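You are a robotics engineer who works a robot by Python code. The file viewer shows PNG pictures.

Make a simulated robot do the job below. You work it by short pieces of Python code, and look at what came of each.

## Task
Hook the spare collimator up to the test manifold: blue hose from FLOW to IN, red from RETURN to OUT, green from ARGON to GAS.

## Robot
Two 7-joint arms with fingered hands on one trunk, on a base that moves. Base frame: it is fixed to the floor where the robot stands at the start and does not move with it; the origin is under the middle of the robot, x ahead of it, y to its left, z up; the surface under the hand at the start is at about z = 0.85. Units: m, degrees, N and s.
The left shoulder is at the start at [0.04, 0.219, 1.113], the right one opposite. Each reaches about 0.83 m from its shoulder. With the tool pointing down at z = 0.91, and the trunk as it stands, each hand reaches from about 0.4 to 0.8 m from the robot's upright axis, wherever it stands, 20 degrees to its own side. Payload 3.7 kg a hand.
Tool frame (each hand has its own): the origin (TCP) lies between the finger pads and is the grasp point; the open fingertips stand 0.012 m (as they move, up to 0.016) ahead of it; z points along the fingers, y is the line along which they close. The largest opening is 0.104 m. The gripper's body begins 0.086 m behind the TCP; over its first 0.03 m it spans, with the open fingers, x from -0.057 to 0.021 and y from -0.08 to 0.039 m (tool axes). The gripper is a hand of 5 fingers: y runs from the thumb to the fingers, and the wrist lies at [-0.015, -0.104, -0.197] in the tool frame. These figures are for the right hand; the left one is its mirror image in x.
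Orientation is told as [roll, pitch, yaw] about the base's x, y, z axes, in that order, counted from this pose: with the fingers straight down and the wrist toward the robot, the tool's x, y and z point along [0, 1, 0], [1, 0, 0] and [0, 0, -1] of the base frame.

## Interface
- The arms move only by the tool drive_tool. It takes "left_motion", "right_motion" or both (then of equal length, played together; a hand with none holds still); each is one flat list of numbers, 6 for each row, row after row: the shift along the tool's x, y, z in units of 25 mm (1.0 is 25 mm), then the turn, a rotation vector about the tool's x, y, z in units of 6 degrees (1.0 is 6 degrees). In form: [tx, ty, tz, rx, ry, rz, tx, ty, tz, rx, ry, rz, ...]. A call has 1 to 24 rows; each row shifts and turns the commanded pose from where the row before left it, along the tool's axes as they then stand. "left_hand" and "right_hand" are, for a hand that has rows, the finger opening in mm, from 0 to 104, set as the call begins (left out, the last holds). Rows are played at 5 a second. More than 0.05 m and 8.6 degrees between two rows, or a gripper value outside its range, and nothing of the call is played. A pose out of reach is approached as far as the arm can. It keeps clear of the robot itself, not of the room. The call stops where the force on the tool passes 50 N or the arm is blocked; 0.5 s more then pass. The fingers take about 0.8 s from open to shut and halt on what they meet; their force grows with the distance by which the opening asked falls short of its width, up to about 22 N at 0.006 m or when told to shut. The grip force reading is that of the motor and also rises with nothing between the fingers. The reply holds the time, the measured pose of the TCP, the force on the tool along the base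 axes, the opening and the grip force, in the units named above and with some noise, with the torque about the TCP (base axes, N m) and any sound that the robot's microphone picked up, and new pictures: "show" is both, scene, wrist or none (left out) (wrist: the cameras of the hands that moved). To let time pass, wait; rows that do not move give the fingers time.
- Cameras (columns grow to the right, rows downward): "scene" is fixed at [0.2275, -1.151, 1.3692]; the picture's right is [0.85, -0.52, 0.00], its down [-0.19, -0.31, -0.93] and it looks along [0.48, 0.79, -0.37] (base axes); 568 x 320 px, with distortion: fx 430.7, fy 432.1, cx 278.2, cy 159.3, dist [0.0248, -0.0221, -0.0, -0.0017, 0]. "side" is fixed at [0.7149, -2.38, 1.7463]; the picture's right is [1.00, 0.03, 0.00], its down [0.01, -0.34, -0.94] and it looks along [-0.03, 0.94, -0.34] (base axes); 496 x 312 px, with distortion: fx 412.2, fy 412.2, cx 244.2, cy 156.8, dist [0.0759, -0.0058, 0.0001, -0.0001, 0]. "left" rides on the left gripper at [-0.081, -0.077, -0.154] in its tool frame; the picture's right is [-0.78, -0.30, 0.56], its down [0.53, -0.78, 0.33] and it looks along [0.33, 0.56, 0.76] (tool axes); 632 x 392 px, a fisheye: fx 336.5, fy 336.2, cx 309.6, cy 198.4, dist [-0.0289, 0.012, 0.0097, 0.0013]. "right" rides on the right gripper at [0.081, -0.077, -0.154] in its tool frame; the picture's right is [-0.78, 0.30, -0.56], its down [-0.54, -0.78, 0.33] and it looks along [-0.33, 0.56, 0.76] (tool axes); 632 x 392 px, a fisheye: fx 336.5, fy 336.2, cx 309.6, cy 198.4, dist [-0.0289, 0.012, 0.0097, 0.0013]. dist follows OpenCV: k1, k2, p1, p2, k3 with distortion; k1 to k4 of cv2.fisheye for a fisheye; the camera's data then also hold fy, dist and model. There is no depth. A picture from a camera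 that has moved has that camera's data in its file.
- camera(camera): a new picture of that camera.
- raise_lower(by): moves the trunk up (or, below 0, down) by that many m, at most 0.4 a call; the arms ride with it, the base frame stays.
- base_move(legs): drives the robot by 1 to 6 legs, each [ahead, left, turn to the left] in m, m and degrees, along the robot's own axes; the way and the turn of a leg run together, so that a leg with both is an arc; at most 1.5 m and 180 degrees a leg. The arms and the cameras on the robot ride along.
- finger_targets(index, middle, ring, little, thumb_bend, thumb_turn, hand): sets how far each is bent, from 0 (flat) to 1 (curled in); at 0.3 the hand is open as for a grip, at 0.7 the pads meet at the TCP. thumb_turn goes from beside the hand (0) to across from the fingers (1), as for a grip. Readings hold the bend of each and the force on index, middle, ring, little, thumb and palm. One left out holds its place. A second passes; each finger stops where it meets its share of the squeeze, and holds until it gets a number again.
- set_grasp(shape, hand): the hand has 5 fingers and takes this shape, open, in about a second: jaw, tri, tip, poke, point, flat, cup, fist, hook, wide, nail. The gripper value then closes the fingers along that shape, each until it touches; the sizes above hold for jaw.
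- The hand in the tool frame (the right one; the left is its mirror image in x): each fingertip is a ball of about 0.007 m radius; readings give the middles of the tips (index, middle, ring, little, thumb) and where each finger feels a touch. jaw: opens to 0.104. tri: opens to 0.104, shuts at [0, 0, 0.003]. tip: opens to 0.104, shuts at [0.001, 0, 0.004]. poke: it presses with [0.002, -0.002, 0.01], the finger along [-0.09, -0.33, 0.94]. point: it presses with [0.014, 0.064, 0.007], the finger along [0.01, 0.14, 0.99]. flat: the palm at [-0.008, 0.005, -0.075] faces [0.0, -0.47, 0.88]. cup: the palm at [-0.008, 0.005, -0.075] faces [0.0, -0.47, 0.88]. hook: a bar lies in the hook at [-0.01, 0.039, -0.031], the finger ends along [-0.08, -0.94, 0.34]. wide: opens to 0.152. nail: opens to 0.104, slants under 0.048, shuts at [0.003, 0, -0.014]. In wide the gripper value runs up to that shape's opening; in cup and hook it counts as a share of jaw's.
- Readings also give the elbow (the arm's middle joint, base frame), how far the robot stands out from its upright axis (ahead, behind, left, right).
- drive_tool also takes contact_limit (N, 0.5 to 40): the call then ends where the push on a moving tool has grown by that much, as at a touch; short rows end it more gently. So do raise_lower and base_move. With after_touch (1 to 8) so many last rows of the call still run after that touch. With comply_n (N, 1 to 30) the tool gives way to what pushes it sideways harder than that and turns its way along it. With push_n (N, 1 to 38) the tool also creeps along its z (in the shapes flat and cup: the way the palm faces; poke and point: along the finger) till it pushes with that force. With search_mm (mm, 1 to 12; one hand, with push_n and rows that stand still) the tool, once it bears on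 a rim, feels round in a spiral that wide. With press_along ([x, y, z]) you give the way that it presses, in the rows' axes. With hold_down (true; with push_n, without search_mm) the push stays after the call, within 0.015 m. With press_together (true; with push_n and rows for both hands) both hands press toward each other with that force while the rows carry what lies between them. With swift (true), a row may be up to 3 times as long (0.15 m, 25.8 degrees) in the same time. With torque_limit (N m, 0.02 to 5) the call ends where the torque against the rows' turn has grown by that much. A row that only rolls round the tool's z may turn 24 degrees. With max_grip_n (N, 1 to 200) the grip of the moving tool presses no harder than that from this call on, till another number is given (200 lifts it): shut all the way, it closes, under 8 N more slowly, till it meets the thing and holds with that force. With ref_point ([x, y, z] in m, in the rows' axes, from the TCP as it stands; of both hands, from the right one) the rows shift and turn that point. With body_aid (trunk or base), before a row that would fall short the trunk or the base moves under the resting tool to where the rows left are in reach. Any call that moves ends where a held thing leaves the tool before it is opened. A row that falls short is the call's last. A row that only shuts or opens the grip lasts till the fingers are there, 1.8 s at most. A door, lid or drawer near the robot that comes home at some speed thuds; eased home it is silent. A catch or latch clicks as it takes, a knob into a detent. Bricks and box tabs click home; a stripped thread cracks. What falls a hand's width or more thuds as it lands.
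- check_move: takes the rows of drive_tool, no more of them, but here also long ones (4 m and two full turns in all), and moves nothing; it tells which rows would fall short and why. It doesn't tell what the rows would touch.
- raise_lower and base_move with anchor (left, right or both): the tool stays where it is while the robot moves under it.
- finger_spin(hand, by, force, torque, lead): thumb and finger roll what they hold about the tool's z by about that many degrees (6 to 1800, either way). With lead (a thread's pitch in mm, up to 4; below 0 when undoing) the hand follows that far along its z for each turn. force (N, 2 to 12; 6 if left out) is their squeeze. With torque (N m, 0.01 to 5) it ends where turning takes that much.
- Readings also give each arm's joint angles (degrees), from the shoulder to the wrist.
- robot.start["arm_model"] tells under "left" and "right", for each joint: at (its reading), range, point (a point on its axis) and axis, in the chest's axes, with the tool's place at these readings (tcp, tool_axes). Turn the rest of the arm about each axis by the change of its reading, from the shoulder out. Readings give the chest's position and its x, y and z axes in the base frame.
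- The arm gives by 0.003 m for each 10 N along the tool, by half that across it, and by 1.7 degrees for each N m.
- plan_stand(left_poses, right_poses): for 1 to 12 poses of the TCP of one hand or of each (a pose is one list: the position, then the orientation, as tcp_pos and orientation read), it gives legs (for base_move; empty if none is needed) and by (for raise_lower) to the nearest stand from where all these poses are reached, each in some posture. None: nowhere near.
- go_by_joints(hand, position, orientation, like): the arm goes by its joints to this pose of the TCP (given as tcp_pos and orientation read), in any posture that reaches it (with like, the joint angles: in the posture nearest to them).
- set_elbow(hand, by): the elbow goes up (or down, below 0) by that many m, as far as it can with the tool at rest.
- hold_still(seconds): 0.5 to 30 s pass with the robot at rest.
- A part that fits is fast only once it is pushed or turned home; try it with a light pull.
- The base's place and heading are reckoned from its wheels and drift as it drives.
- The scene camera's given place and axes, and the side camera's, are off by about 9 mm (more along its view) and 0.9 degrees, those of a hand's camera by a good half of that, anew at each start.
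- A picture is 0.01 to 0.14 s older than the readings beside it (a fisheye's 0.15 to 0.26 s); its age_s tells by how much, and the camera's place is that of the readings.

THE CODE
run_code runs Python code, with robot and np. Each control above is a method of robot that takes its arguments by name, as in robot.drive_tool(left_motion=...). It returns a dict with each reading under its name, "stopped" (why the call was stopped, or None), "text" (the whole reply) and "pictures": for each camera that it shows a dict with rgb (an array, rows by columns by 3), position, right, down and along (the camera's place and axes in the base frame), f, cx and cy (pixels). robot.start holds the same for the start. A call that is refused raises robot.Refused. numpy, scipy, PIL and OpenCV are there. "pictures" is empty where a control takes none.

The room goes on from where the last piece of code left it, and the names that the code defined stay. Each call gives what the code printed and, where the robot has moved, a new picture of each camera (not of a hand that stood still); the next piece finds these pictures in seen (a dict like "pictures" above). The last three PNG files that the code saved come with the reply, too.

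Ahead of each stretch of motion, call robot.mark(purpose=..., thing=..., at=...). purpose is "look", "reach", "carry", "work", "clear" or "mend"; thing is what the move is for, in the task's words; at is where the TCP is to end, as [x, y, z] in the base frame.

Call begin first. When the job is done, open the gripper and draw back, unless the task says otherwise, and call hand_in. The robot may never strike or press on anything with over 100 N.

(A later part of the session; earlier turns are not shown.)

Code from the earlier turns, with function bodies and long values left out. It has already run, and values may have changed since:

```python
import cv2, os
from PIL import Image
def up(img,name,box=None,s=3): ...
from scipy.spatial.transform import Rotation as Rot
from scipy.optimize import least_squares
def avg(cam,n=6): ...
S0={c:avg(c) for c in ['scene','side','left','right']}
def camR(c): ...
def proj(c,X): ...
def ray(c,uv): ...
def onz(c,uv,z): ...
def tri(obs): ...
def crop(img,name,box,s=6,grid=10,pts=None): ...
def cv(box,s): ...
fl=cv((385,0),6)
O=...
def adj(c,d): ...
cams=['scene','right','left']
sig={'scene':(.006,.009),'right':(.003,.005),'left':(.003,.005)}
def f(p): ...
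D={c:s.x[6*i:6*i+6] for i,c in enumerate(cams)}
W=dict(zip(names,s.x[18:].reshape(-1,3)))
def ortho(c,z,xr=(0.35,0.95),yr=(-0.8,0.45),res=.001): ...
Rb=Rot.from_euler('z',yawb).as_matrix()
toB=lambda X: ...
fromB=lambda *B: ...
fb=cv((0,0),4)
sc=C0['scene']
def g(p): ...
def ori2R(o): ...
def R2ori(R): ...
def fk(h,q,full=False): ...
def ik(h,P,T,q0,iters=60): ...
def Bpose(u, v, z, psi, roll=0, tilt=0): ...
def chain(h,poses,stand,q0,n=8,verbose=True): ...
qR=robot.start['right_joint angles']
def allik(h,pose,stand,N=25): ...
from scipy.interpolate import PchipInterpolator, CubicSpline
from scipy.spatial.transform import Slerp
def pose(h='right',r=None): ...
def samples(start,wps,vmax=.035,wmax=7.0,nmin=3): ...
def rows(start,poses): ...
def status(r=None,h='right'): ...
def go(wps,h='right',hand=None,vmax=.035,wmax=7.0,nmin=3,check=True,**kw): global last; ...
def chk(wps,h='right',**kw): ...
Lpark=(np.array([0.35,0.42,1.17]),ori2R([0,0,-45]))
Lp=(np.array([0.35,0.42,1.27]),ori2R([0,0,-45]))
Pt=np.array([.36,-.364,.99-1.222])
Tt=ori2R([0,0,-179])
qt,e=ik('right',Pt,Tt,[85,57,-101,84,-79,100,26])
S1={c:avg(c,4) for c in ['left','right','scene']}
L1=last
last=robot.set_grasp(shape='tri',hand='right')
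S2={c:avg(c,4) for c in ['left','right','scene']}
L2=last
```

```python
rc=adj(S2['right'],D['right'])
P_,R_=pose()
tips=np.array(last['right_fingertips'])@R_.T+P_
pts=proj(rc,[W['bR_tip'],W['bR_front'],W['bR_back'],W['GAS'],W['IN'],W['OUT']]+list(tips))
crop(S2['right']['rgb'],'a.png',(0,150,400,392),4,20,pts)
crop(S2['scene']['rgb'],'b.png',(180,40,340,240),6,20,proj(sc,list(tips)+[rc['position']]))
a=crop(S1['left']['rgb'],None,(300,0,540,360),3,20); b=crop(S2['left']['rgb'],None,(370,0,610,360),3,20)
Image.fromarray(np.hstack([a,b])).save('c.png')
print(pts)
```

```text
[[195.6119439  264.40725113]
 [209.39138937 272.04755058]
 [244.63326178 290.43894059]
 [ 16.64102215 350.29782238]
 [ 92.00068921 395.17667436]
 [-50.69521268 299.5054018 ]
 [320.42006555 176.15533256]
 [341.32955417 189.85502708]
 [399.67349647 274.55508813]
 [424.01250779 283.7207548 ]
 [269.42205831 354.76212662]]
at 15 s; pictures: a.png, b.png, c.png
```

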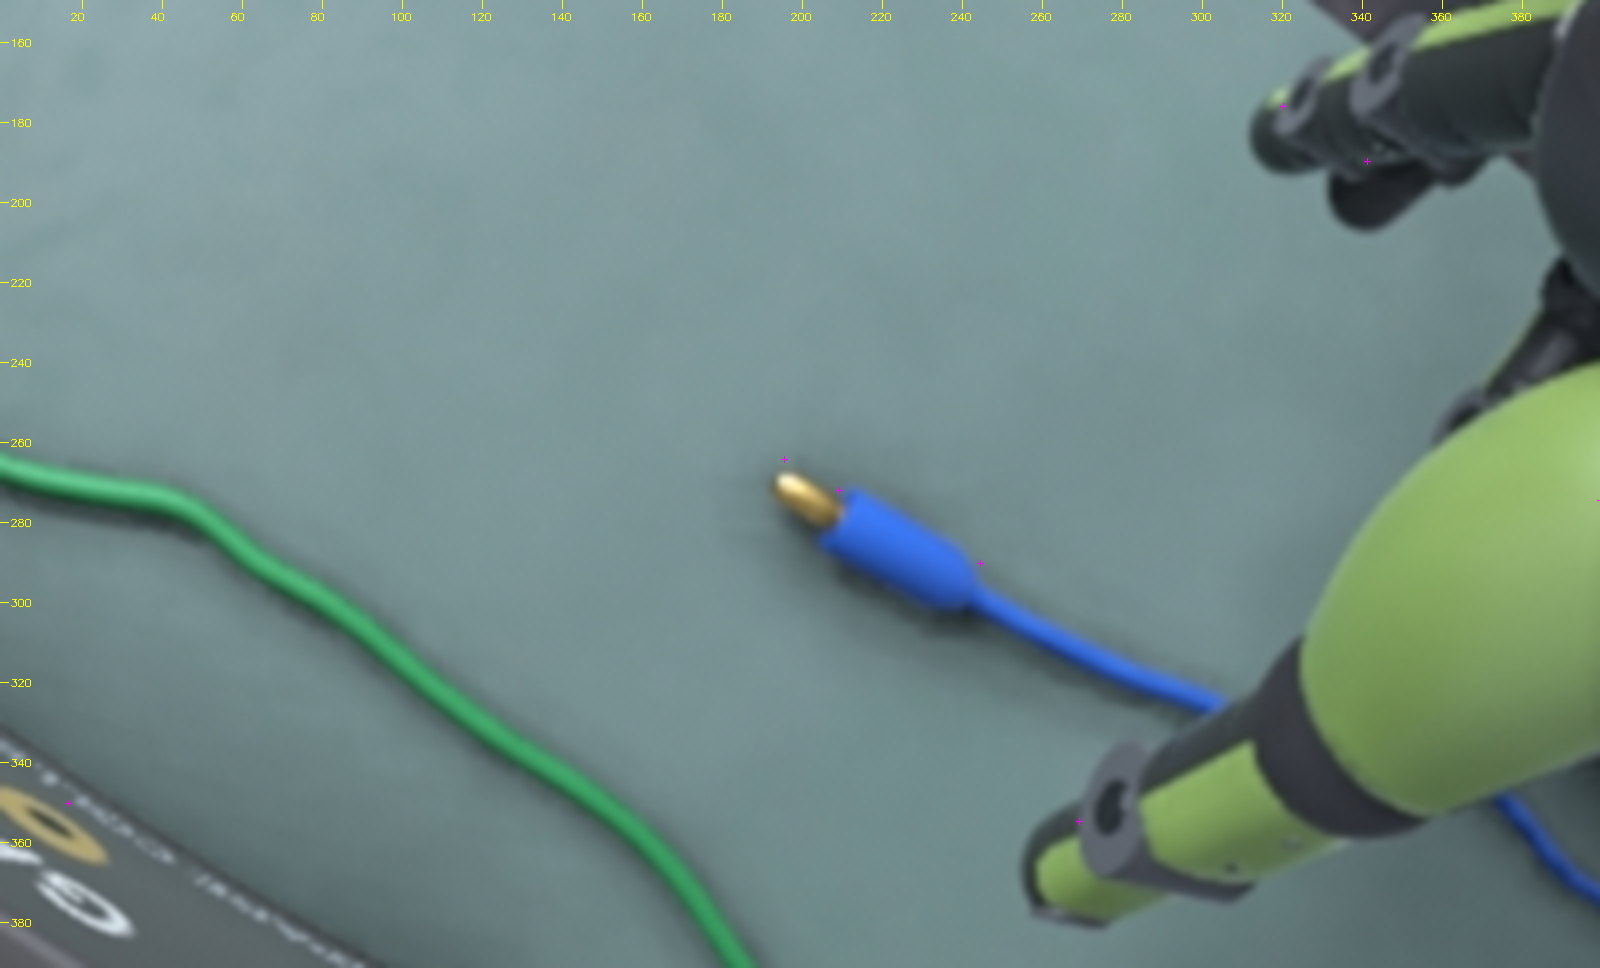

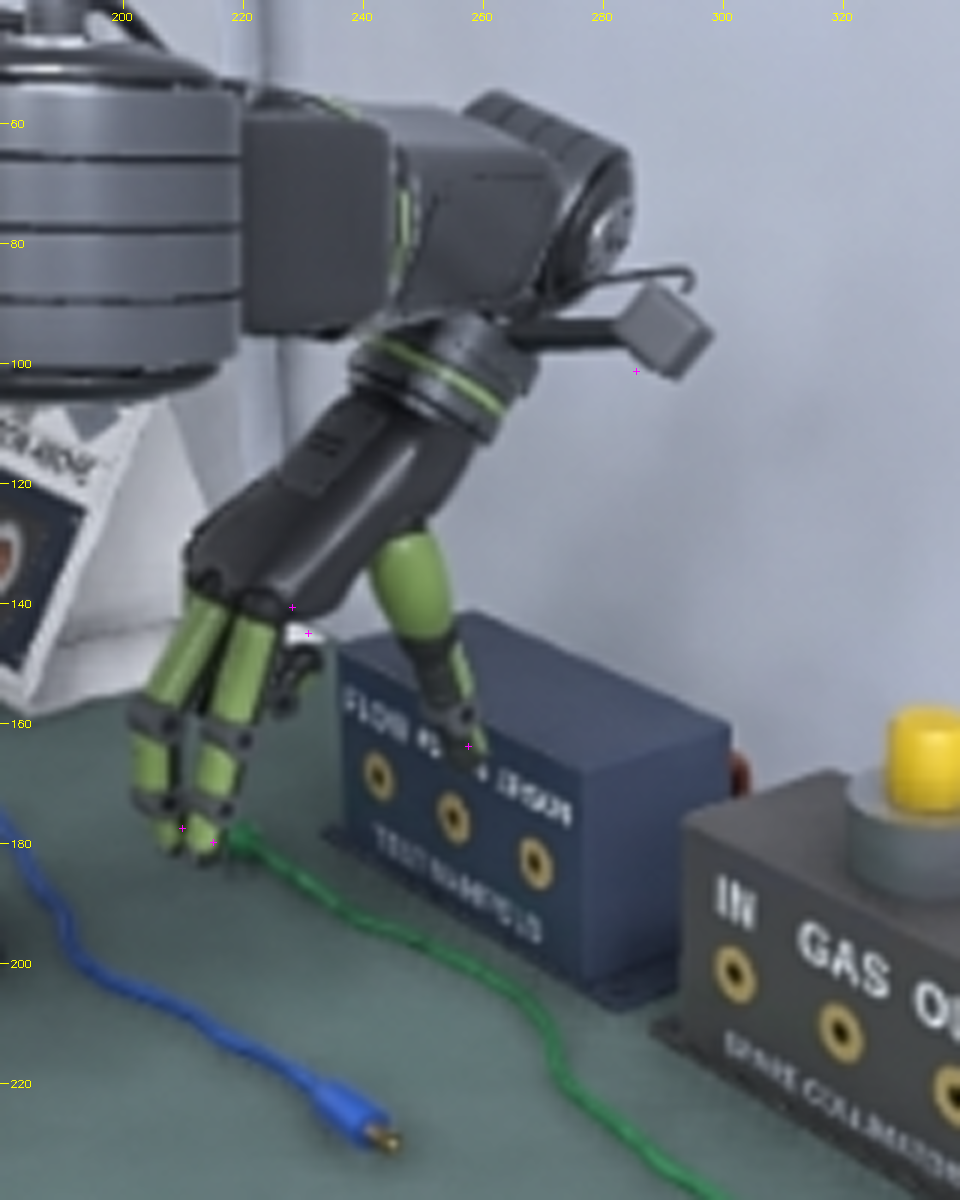

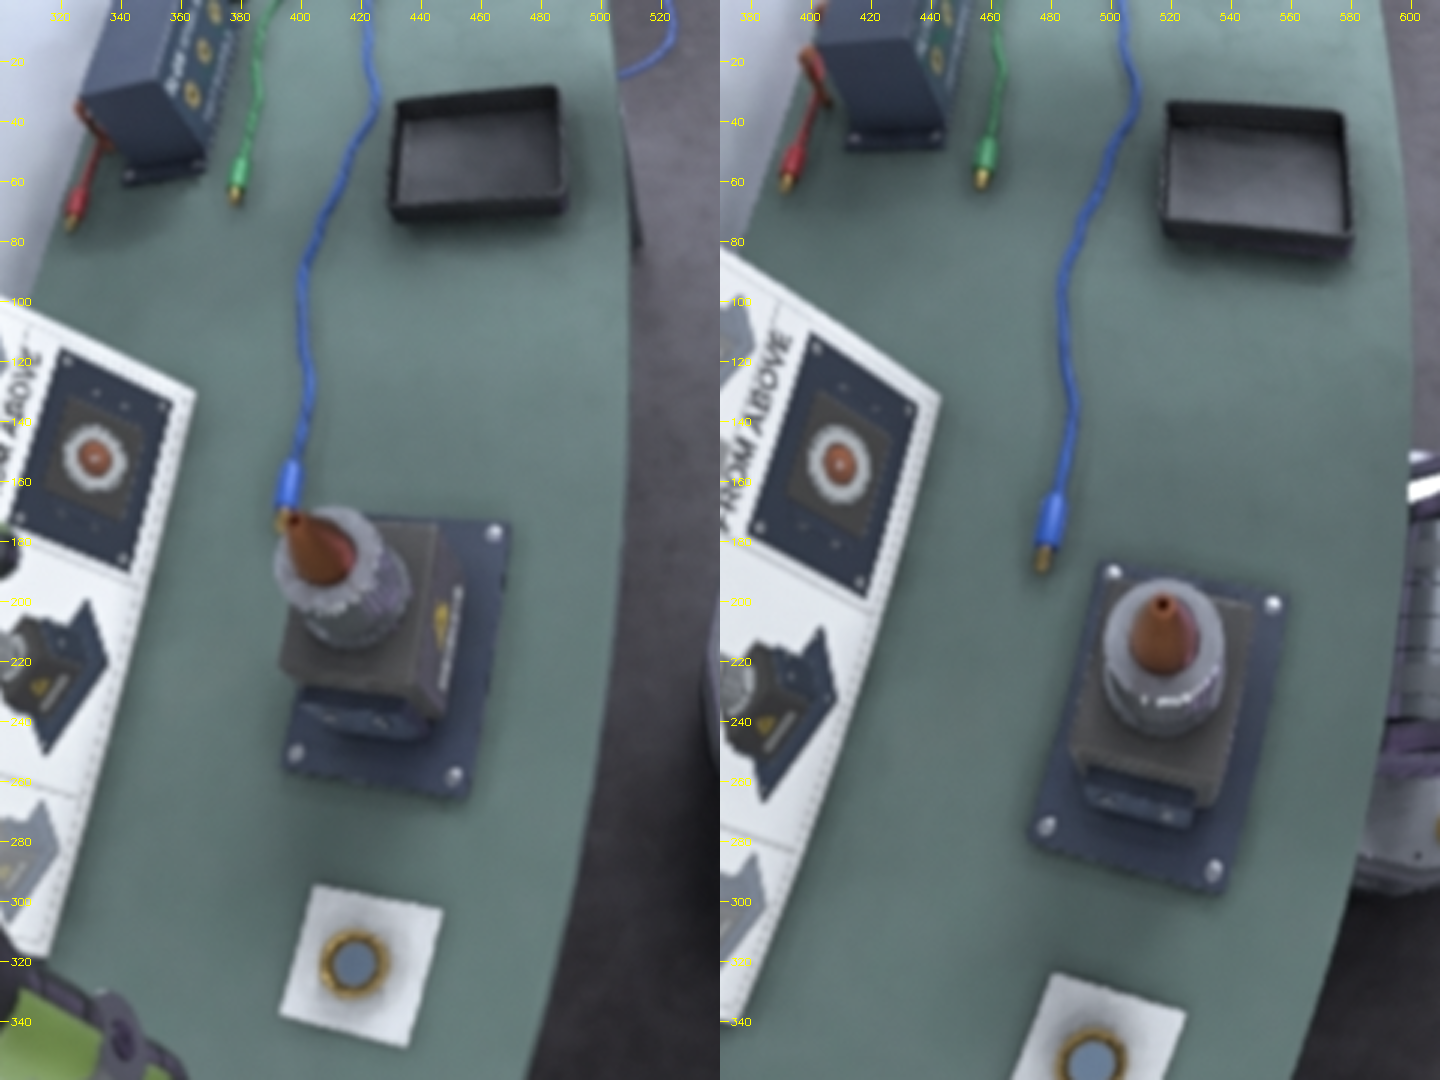

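```python
VIEWS={'s0':('scene',S0['scene'],True),'r0':('right',S0['right'],True),'l0':('left',S0['left'],True),'l1':('left',S1['left'],True),'l2':('left',S2['left'],False),'r2':('right',S2['right'],False)}
OBS=[]
for k,o in O.items():
    for c,uv in o.items(): OBS.append((c[0]+'0',k,uv,.25 if k.isupper() else (1. if k[2]=='_' else .6)))
f2=cv((0,150),4); g1=cv((300,0),3); g2=lambda X,Y: cv((370,0),3)(X-720,Y); f3=cv((180,40),6)
OBS+=[('r2','GAS',f2(47,825),.5),('r2','bR_tip',f2(778,480),1.),('r2','bR_front',f2(838,517),1.),('r2','bR_back',f2(976,594),1.)]
OBS+=[('l1','FLOW',g1(193,95),.5),('l1','RETURN',g1(207,50),.5),('l1','m_s1',g1(198,166),.6),('l1','m_s0',g1(130,176),.6),('l0','m_s0',fl(298,693),.5),('l2','m_s0',g2(852,141),.6),('l2','m_s1',g2(937,138),.6),('l2','FLOW',g2(937,63),.7),
('l1','gL_tip',g1(234,201),1.),('l2','gL_tip',g2(981,186),1.),('l1','rL_tip',g1(69,229),1.),('l2','rL_tip',g2(785,189),1.),
('l1','noz',g1(294,520),.5),('l2','noz',g2(1163,604),.5),('s0','noz',fb(386,396),.7),
('l1','ls1',g1(494,532),.5),('l2','ls1',g2(1273,604),.5),('s0','ls1',fb(385,660),.6),
('l1','ls2',g1(455,775),.5),('l2','ls2',g2(1214,869),.5),('s0','ls2',fb(330,607),.6),
('l1','ls3',g1(296,753),.5),('l2','ls3',g2(1047,825),.5),('l2','ls4',g2(1114,572),.5),('s0','ls4',fb(515,631),.6),
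('l1','pc',g1(95,457),.4),('l2','pc',g2(840,464),.4),('s0','pc',fb(718,535),.5),('l0','pc',np.array([300.5,257.5]),.8)]
ft=np.array(L2['right_fingertips']); P2,R2=pose('right',L2)
FIX=[('r2',P2+R2@ft[0],f2(1288,134),1.5),('r2',P2+R2@ft[1],f2(1366,193),1.5),('r2',P2+R2@ft[4],f2(1076,871),2.),
     ('s0',P2+R2@ft[0],f3(203,842),.8),('s0',P2+R2@ft[1],f3(167,833),.8),('s0',P2+R2@ft[4],f3(468,745),.8)]
def shiftcam(c,d,ctr=np.array([.5,-.2,0])):
    R=Rot.from_euler('z',d[2]).as_matrix(); o=dict(c); o['position']=R@(c['position']-ctr)+ctr+[d[0],d[1],0]
    for k in ['right','down','along']: o[k]=R@c[k]
    return o
SOCK=['FLOW','RETURN','ARGON','IN','GAS','OUT']; PRI=[]
def BA(verbose=True):
    global D,W,DR,CV
    vs=list(VIEWS); nm=sorted({o[1] for o in OBS}); nv=len(vs)
    X0=[]
    for k in nm:
        X0.append(W[k] if k in W else tri([(VIEWS[o[0]][1],o[2]) for o in OBS if o[1]==k])[0])
    byv={v:[o for o in OBS if o[0]==v] for v in vs}
    def mk(p):
        C={}
        for i,v in enumerate(vs):
            cn,c,pre=VIEWS[v]; j=cams.index(cn); c=adj(c,p[6*j:6*j+6]+p[21+6*i:27+6*i])
            C[v]=shiftcam(c,p[18:21]) if pre else c
        return C
    def f(p):
        C=mk(p); X=p[21+6*nv:].reshape(-1,3); r=[]; Xd=dict(zip(nm,X))
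        for v in vs:
            if byv[v]: r.append(((proj(C[v],[Xd[o[1]] for o in byv[v]])-[o[2] for o in byv[v]])/np.array([o[3] for o in byv[v]])[:,None]).ravel())
        for v,x,uv,sg in FIX: r.append((proj(C[v],x)[0]-uv)/sg)
        for i,c in enumerate(cams): r+= [p[6*i:6*i+3]/sig[c][0],p[6*i+3:6*i+6]/sig[c][1]]
        r.append(p[18:21]/[.005,.005,.006]); e=p[21:21+6*nv].reshape(-1,6); r+=[e[:,:3].ravel()/.0005,e[:,3:].ravel()/.0012]
        Sx=np.array([Xd[k] for k in SOCK]); r.append((Sx[:,2]-Sx[:,2].mean())/.0002)
        for a in (0,1,3,4): r.append([(np.linalg.norm(Sx[a]-Sx[a+1])-.06)/.0002])
        for k,ax,val,sg in PRI: r.append([(Xd[k]@ax-val)/sg])
        return np.concatenate(r)
    s=least_squares(f,np.r_[np.concatenate([D[c] for c in cams]),np.zeros(3+6*nv),np.ravel(X0)],loss='soft_l1',f_scale=2,x_scale=1e-3,max_nfev=40)
    p=s.x; CV=mk(p); DR=p[18:21]
    for i,c in enumerate(cams): D[c]=p[6*i:6*i+6]
    W.update(dict(zip(nm,p[21+6*nv:].reshape(-1,3))))
    cov=np.sqrt(np.diag(np.linalg.inv(s.jac.T@s.jac)))
    if verbose:
        for i,c in enumerate(cams): print(c,np.round(D[c],4),np.round(cov[6*i:6*i+6],4))
        print('drift',np.round(DR,4),'cost',round(s.cost,1))
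        for k in SOCK+[k for k in nm if k[:2] in('bR','rL','gL','m_','c_')]: print(k,toB(W[k]),np.round(cov[21+6*nv+3*nm.index(k):][:3],4))
        print('bad',[(o[0],o[1],np.round(proj(CV[o[0]],W[o[1]])[0]-o[2],1)) for o in OBS if np.abs(proj(CV[o[0]],W[o[1]])[0]-o[2]).max()>2*o[3]])
        print('fix',[np.round(proj(CV[v],x)[0]-uv,1) for v,x,uv,sg in FIX])
BA()
```

```text
scene [-0.0008  0.0062  0.0103 -0.003  -0.002   0.0106] [0.0033 0.0036 0.0037 0.0039 0.0032 0.004 ]
right [ 0.0008 -0.0035  0.0024  0.0017 -0.0017 -0.0054] [0.001  0.0011 0.0012 0.003  0.0028 0.0025]
left [-0.001  -0.0006  0.0001  0.0023 -0.0061 -0.0092] [0.0018 0.0017 0.0018 0.0026 0.0025 0.0025]
drift [ 0.0005 -0.0057 -0.0044] cost 28.4
FLOW [ 0.6908 -0.2413  0.8959] [0.001  0.0009 0.0014]
RETURN [ 0.6905 -0.3013  0.8959] [0.0009 0.0008 0.0014]
ARGON [ 0.6906 -0.3613  0.8959] [0.0009 0.0008 0.0014]
IN [ 0.6906 -0.4914  0.8959] [0.001  0.0009 0.0014]
GAS [ 0.6907 -0.5515  0.8959] [0.0009 0.0009 0.0014]
OUT [ 0.6907 -0.6114  0.8959] [0.0011 0.0009 0.0014]
bR_back [ 0.5526 -0.4059  0.8579] [0.001  0.001  0.0018]
bR_front [ 0.5529 -0.4424  0.8567] [0.001  0.001  0.0018]
bR_tip [ 0.5531 -0.4578  0.8572] [0.001  0.0009 0.0018]
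c_bl [ 0.7706 -0.4581  0.9491] [0.0021 0.0014 0.0021]
c_br [ 0.7711 -0.6453  0.9486] [0.002  0.0015 0.0021]
c_fl [ 0.6916 -0.4594  0.9498] [0.0014 0.0011 0.0017]
c_s1 [ 0.697  -0.4457  0.8554] [0.0024 0.0015 0.0032]
c_s2 [ 0.6976 -0.6584  0.8524] [0.0016 0.0016 0.0021]
gL_back [ 0.6518 -0.1893  0.8549] [0.002  0.0017 0.003 ]
gL_front [ 0.6495 -0.1544  0.8566] [0.002  0.0017 0.003 ]
gL_tip [ 0.6505 -0.1389  0.8563] [0.0016 0.0015 0.0023]
m_bl [ 0.7695 -0.2069  0.9497] [0.0019 0.0014 0.0023]
m_br [ 0.7697 -0.3955  0.9496] [0.0016 0.0012 0.0019]
m_fl [ 0.6917 -0.2091  0.9502] [0.0015 0.0012 0.0019]
m_fr [ 0.6916 -0.3968  0.9494] [0.0014 0.0011 0.0018]
m_s0 [ 0.7735 -0.1968  0.8495] [0.0023 0.0016 0.0031]
m_s1 [ 0.7001 -0.1959  0.8515] [0.0015 0.0012 0.0022]
m_s2 [ 0.6986 -0.4073  0.8527] [0.0014 0.0012 0.0021]
rL_tip [ 0.8176 -0.1357  0.8565] [0.0026 0.0017 0.003 ]
bad []
fix [array([-0.5,  0.4]), array([ 1.1, -0.7]), array([ 0.5, -3. ]), array([0.4, 0.3]), array([ 1.2, -0.4]), array([-1. ,  0.8])]
at 15 s; pictures: none, as the robot has not moved
```

```python
robot.mark(purpose='reach',thing='blue hose, right plug',at=[float(x) for x in fromB(.553,-.4225,.863)])
go([Bpose(.553,-.4225,.888,-179.4,tilt=4)],hand=36,vmax=.025)
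print(last['right_fingertips'])
def snap(n=4):
    c=avg('right',n); return c,adj(c,D['right'])
raw,rc=snap(); r3=raw; L3=last
P_,R_=pose(); tips=np.array(last['right_fingertips'])@R_.T+P_; print(toB(tips))
crop(raw['rgb'],'a.png',(200,180,400,340),7,10,proj(rc,[W['bR_tip'],W['bR_front'],W['bR_back']]+list(tips)))
```

```text
right B [ 0.5527 -0.4229  0.8871] ori [ 3.900e+00 -1.000e-01 -1.792e+02] F [-0.2  0.  -1.2] w 0.0367 gf 0.0 q [  85.   56. -110.   90.  -76.   99.   33.] stop None t 16.9
[[0.0092, 0.0232, 0.003], [-0.0096, 0.0241, 0.0035], [-0.0249, -0.0068, -0.0558], [-0.0361, -0.0084, -0.0616], [0.0002, -0.0243, 0.0019]]
[[ 0.5296 -0.4326  0.8848]
 [ 0.5284 -0.4139  0.883 ]
 [ 0.5592 -0.3942  0.9411]
 [ 0.5606 -0.3826  0.9461]
 [ 0.577  -0.4229  0.8852]]
at 17 s; pictures: scene, right, side, a.png
```

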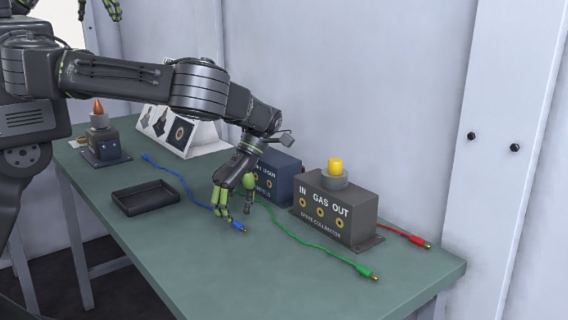

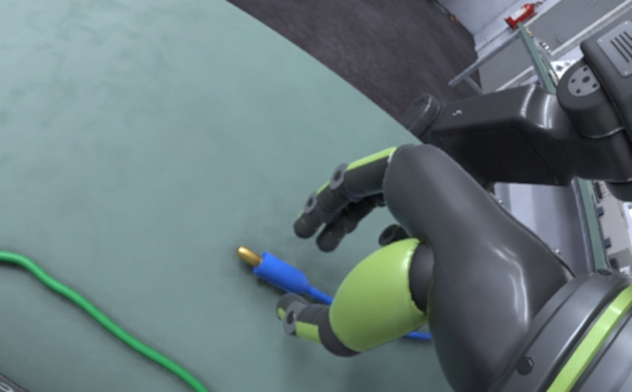

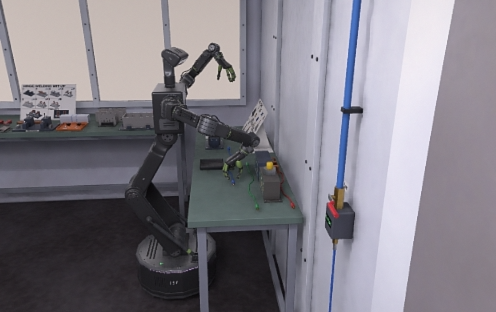

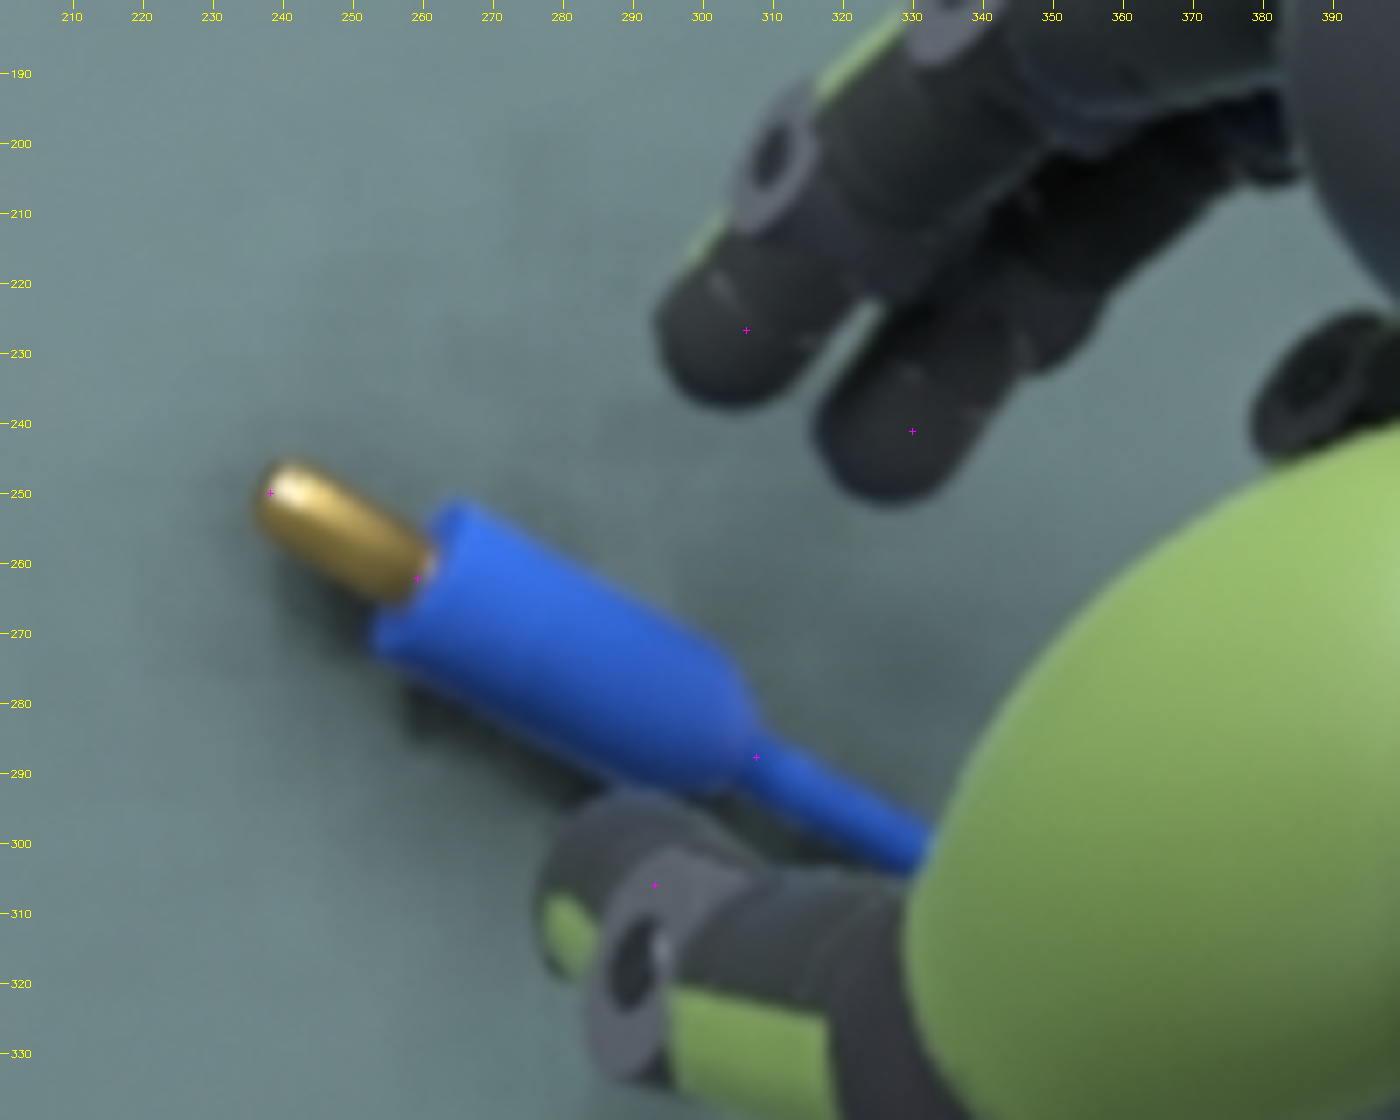

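```python
def plug_pts(F,d,r=.007,L=.032,rp=.004,Lp=.018):
    d=d/np.linalg.norm(d); a=np.cross(d,[0,0,1.]); a/=np.linalg.norm(a); b=np.cross(d,a)
    t=np.linspace(0,2*np.pi,32,endpoint=False); ring=np.outer(np.cos(t),a)+np.outer(np.sin(t),b)
    body=np.r_[F+r*ring,F-L*d+r*ring]
    pin=np.concatenate([F+rp*ring]+[F+(Lp-rp+rp*np.sin(x))*d+rp*np.cos(x)*ring for x in np.linspace(0,np.pi/2,5)])
    return body,pin
def overlay(c,name,box,s,plugs,pts=None,**kw):
    im=crop(c['rgb'],None,box,s,10,pts)
    for F,d in plugs:
        for X in plug_pts(F,d,**kw):
            uv=((proj(c,X)-box[:2]+.5)*s-.5); hull=cv2.convexHull((uv*16).astype(np.int32))
            cv2.polylines(im,[hull],True,(255,255,255),1,cv2.LINE_AA,4)
    Image.fromarray(im).save(name)
f4=cv((200,180),7)
for nm_,p in dict(fc1=(467,500),fc2=(372,650),rc1=(725,652),tip=(262,482),pe1=(300,459),pe2=(257,522),pb1=(437,545),pb2=(395,606),cab1=(800,748),cab2=(775,795),back=(755,750)).items(): print(nm_,toB(onz(rc,f4(*p),.857)))
overlay(rc,'a.png',(220,220,340,320),10,[(fromB(.5529,-.4415,.857),fromB(0.01,-1,0))])
```

```text
fc1 [ 0.5439 -0.4412  0.857 ]
fc2 [ 0.5611 -0.4436  0.857 ]
rc1 [ 0.5443 -0.4122  0.857 ]
tip [ 0.5525 -0.4589  0.857 ]
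pe1 [ 0.5487 -0.4567  0.857 ]
pe2 [ 0.556  -0.4577  0.857 ]
pb1 [ 0.5492 -0.4421  0.857 ]
pb2 [ 0.5564 -0.4433  0.857 ]
cab1 [ 0.5493 -0.4015  0.857 ]
cab2 [ 0.5548 -0.4023  0.857 ]
back [ 0.5517 -0.4058  0.857 ]
at 17 s; pictures: a.png
```

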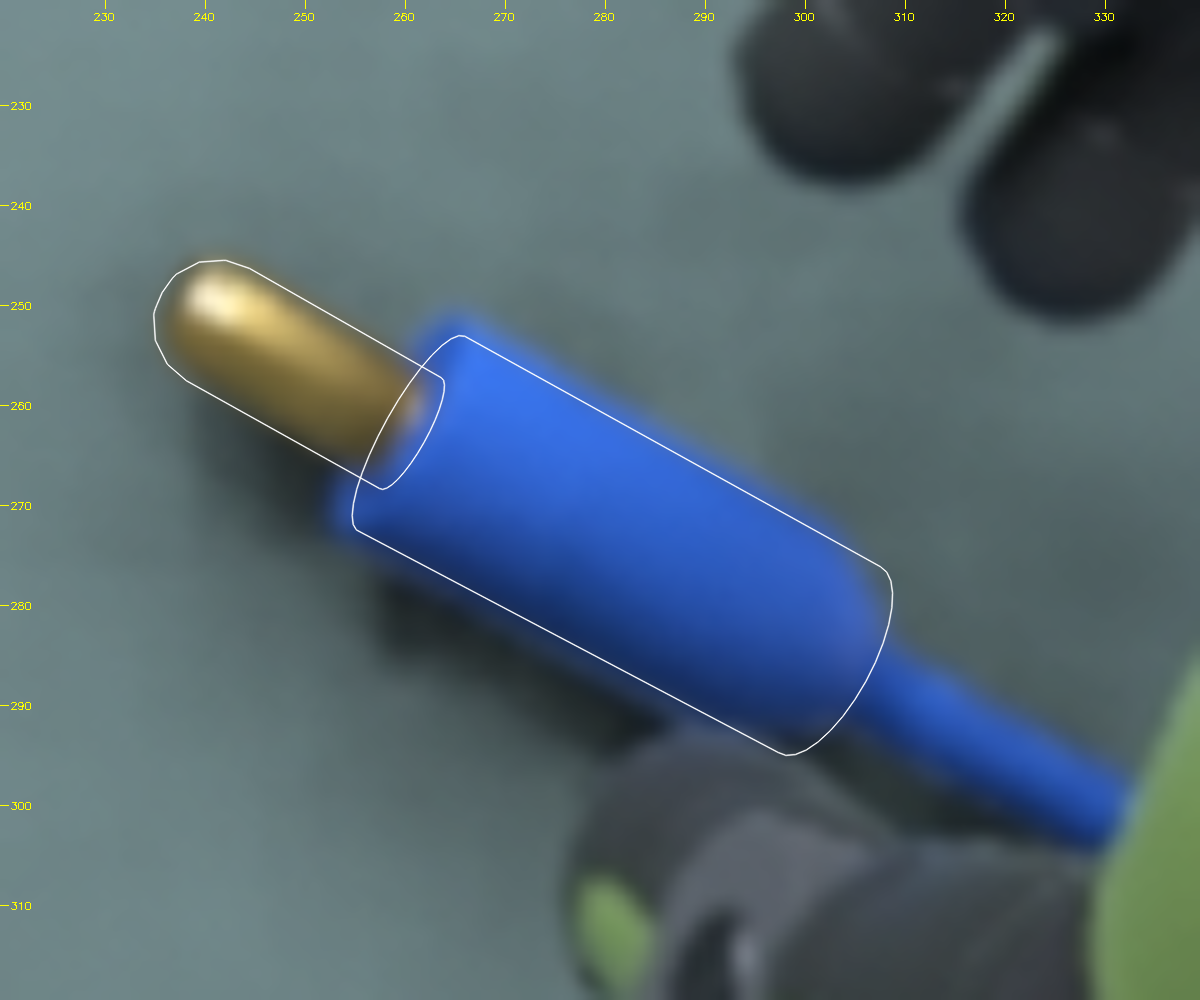

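```python
PL=dict(r=.008,L=.030,rp=.0038,Lp=.017)
go([Bpose(.553,-.423,.857,-179.4,tilt=4)],vmax=.005,contact_limit=2.0)
P_,R_=pose(); print(toB(np.array(last['right_fingertips'])@R_.T+P_)); print(last['right_finger forces']); print(last['text'][:300])
```

```text
right B [ 0.5537 -0.4249  0.863 ] ori [ 4.100e+00 -1.000e-01 -1.793e+02] F [-0.   0.6  1.2] w 0.036 gf 0.0 q [  82.   55. -110.   88.  -77.   96.   32.] stop stopped in row 8 (right hand): the force on the tool changed by as much as was asked; the commanded pose now lies on the row's line, as far along as the tool got t 19.1
[[ 0.5281 -0.4345  0.8599]
 [ 0.5285 -0.4165  0.8587]
 [ 0.5605 -0.3961  0.9158]
 [ 0.5622 -0.3833  0.9211]
 [ 0.5793 -0.4243  0.8598]]
[0.1, 1.4, 0.0, 0.1, 0.1, 0.0]
time_s: 19.1
left_tcp_pos: [0.4987, 0.4181, 1.2694]
left_orientation: [-0.1, -0.3, -38.6]
left_wrist_force: [0.3, -0.4, 0.7]
left_wrist_torque: [-0.01, 0.01, 0.01]
left_grip_width: 0.104
left_gripper_force: 0.0
left_shape: jaw
left_bend: [0.3, 0.3, 0.3, 0.3, 0.3, 0.97]
left_finger forces: [0.0, 0.1,
at 19 s; pictures: scene, right, side
```

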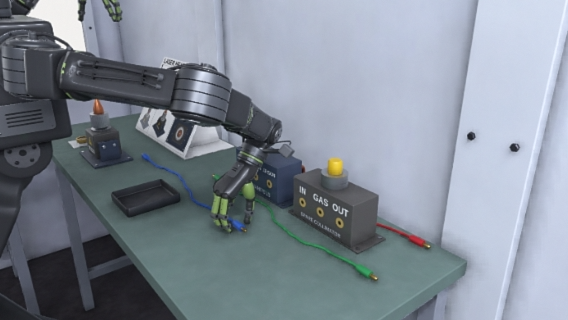

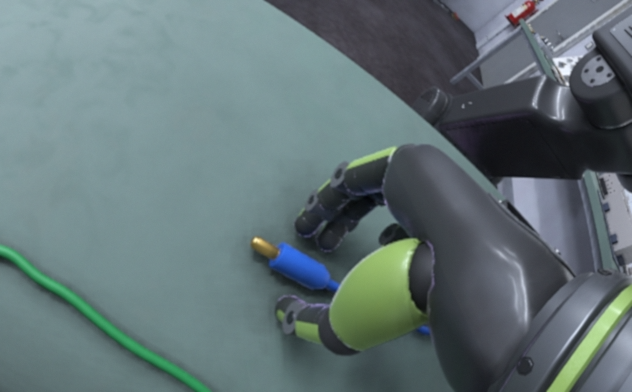

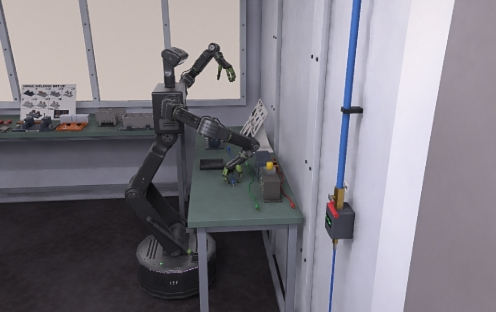

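```python
raw,rc=snap(); r4=raw
for i in range(3):
    r=robot.camera(camera='right'); print({k:r.get(k) for k in ['right_tcp_pos','right_orientation','time_s']}, r['pictures']['right']['position'])
P_,R_=pose(); print(R_.T@(raw['position']-P_), R_.T@camR(raw))
tips=np.array(last['right_fingertips'])@R_.T+P_
overlay(rc,'a.png',(230,200,370,330),9,[(fromB(.5529,-.4425,.858),fromB(0.01,-1,0))],proj(rc,tips),**PL)
```

```text
{'right_tcp_pos': None, 'right_orientation': None, 'time_s': None} [ 0.6808 -0.422   1.0216]
{'right_tcp_pos': None, 'right_orientation': None, 'time_s': None} [ 0.6808 -0.422   1.0216]
{'right_tcp_pos': None, 'right_orientation': None, 'time_s': None} [ 0.6808 -0.422   1.0216]
[ 0.07932755 -0.07719851 -0.15345599] [[-0.77696007 -0.53245467 -0.33589445]
 [ 0.29369406 -0.7784901   0.55470439]
 [-0.55684544  0.33233296  0.76123449]]
at 19 s; pictures: a.png
```

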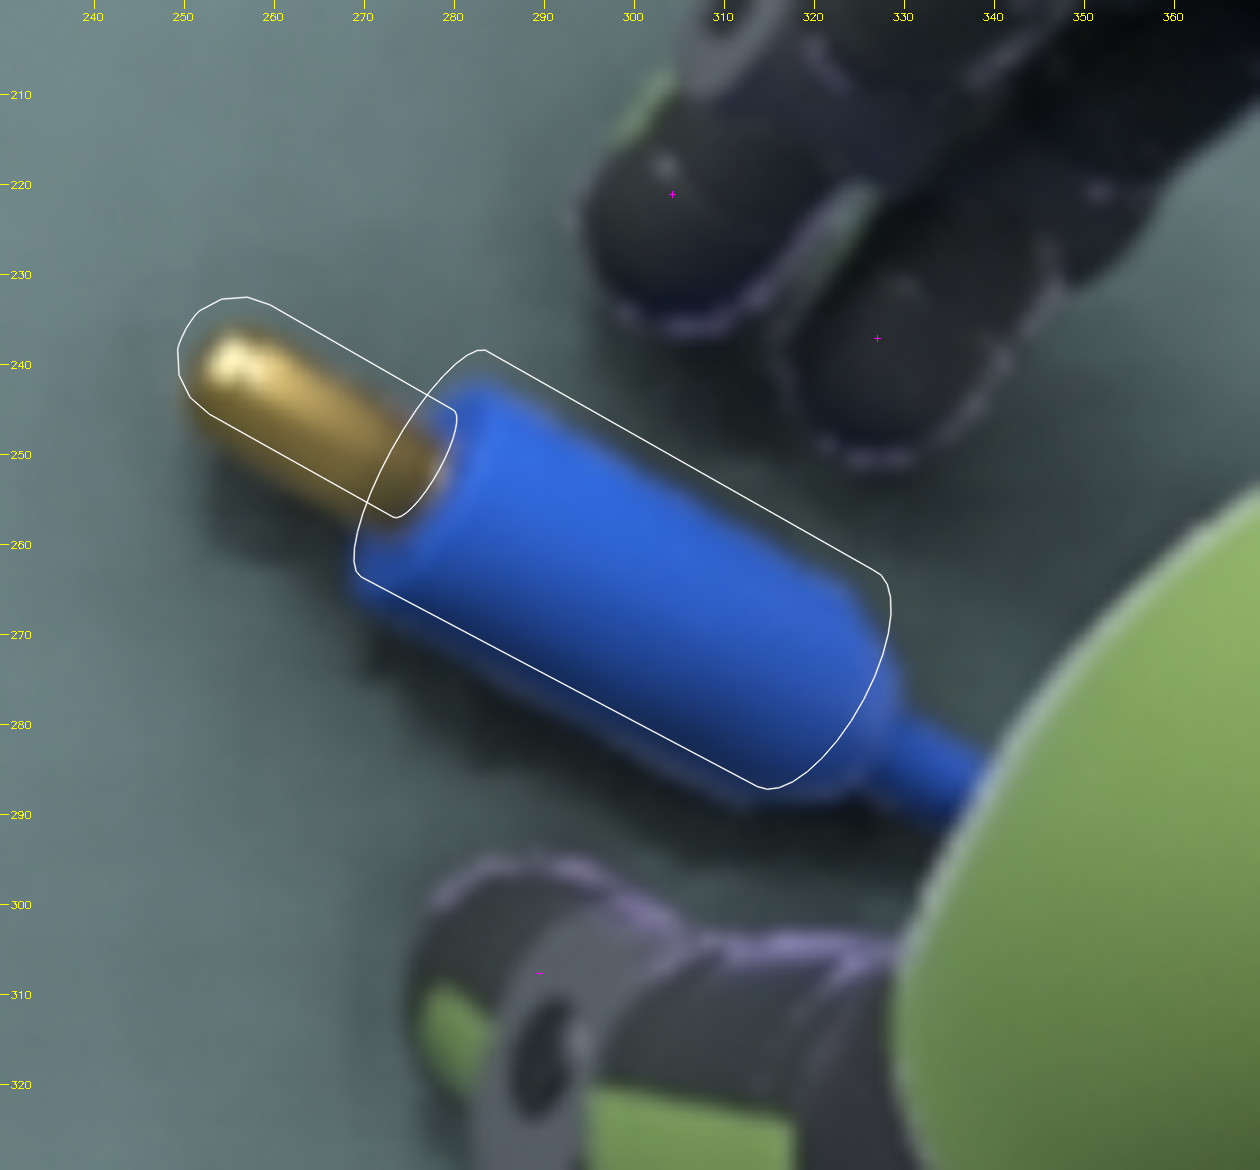

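```python
for h,L,c in [('right',robot.start,S0['right']),('right',L1,S1['right']),('right',L2,S2['right']),('right',L3,r3),('right',last,r4),('left',robot.start,S0['left']),('left',L1,S1['left']),('left',L2,S2['left'])]:
    P_,R_=pose(h,L); print(h,np.round(R_.T@(c['position']-P_),4),np.round(Rot.from_matrix(R_.T@camR(c)).as_rotvec(degrees=True),2))
l=robot.camera(camera='left')['pictures']['left']; print(l['position'],l['along'],S2['left']['position'],S2['left']['along'])
print(seen['right']['position'],r4['position'])
def fkpose(L,h='right'):
    p,T=fk(h,L[h+'_joint angles']); A=np.array(L['chest axes']).T; return np.array(L['chest position'])+A@p, A@T
for L in [robot.start,L1,L2,L3,last]: print(toB(fkpose(L)[0]),toB(pose('right',L)[0]))
```

```text
right [ 0.0835 -0.0769 -0.1527] [-38.71  38.5  143.51]
right [ 0.0808 -0.077  -0.1535] [-38.56  38.25 143.6 ]
right [ 0.0813 -0.0777 -0.1554] [-38.57  38.5  143.73]
right [ 0.0819 -0.0781 -0.1553] [-38.54  38.46 143.5 ]
right [ 0.0793 -0.0772 -0.1535] [-38.7   38.45 143.78]
left [-0.0808 -0.0768 -0.1536] [ -38.64  -38.64 -143.65]
left [-0.0812 -0.0777 -0.1528] [ -38.59  -38.54 -143.58]
left [-0.082  -0.0753 -0.1546] [ -38.51  -38.29 -143.67]
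[0.3883 0.4017 1.4237] [ 0.6428 -0.0883 -0.7609] [0.3878 0.4014 1.4239] [ 0.6431 -0.0881 -0.7607]
[ 0.6808 -0.422   1.0216] [ 0.6808 -0.422   1.0216]
[ 0.3655 -0.4435  1.1499] [ 0.3686 -0.4465  1.149 ]
[ 0.3191 -0.3984  0.9903] [ 0.3201 -0.4007  0.9896]
[ 0.5524 -0.4214  0.992 ] [ 0.5541 -0.4227  0.9893]
[ 0.5524 -0.4219  0.8898] [ 0.5527 -0.4229  0.8871]
[ 0.5519 -0.4215  0.8653] [ 0.5537 -0.4249  0.863 ]
at 19 s; pictures: none, as the robot has not moved
```

```python
MP=np.array([.0812,-.0772,-.154]); MR=Rot.from_rotvec([-38.6,38.43,143.62],degrees=True).as_matrix()
def campose(c):
    R=camR(c)@MR.T; return c['position']-R@MP,R
_pose=pose
def pose(h='right',r=None):
    if h=='right' and r is None: return campose(robot.camera(camera='right')['pictures']['right'])
    return _pose(h,r)
def status(r=None,h='right'):
    P,R=pose(h); r=last
    print(h,'B',toB(P),'ori',np.round(R2ori(Rb.T@R),1).tolist(),'F',np.round(toB(r[h+'_wrist_force']),1),'w',r[h+'_grip_width'],'gf',r[h+'_gripper_force'],'ff',r[h+'_finger forces'],'q',np.round(r[h+'_joint angles']),'stop',r['stopped'],'t',r['time_s'])
    for l in r['text'].split('\n'):
        if any(w in l.lower() for w in ['sound','click','thud','search','felt','touch']): print('  >',l)
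status()
last=robot.drive_tool(right_motion=[0,0,-.0007/.025,0,0,0]+[0]*18,right_hand=0); status()
print(last['right_fingertips'])
raw,rc=snap(); r5=raw; L5=last
P_,R_=pose(); tips=np.array(last['right_fingertips'])@R_.T+P_; print(toB(tips))
overlay(rc,'a.png',(230,200,370,330),9,[(fromB(.5538,-.4425,.858),fromB(0.01,-1,0))],proj(rc,tips),**PL)
```

```text
right B [ 0.5538 -0.4229  0.8624] ori [4.1, -0.1, -179.5] F [-0.   0.6  1.2] w 0.036 gf 0.0 ff [0.1, 1.4, 0.0, 0.1, 0.1, 0.0] q [  82.   55. -110.   88.  -77.   96.   32.] stop stopped in row 8 (right hand): the force on the tool changed by as much as was asked; the commanded pose now lies on the row's line, as far along as the tool got t 19.1
  > right_touch: [-, [-0.0123, 0.0236, 0.0121], -, -, -]
right B [ 0.5536 -0.4227  0.8646] ori [4.0, -0.1, -179.5] F [-0.   0.6  1.4] w 0.0076 gf 21.7 ff [9.6, 10.4, 0.0, 0.1, 20.4, 0.0] q [  82.   55. -110.   88.  -77.   96.   32.] stop None t 21.2
  > right_touch: [[0.0103, 0.0062, 0.0045], [-0.0081, 0.0088, 0.0047], -, -, [0.0, -0.0083, 0.004]]
[[0.0102, 0.012, 0.0039], [-0.0066, 0.0119, 0.0041], [-0.0251, -0.0067, -0.0633], [-0.0361, -0.0081, -0.0683], [0.0001, -0.0122, 0.0026]]
[[ 0.5417 -0.4332  0.8614]
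 [ 0.5416 -0.4165  0.86  ]
 [ 0.5601 -0.3931  0.926 ]
 [ 0.5614 -0.3818  0.9302]
 [ 0.5658 -0.4228  0.862 ]]
at 21 s; pictures: scene, right, side, a.png
```

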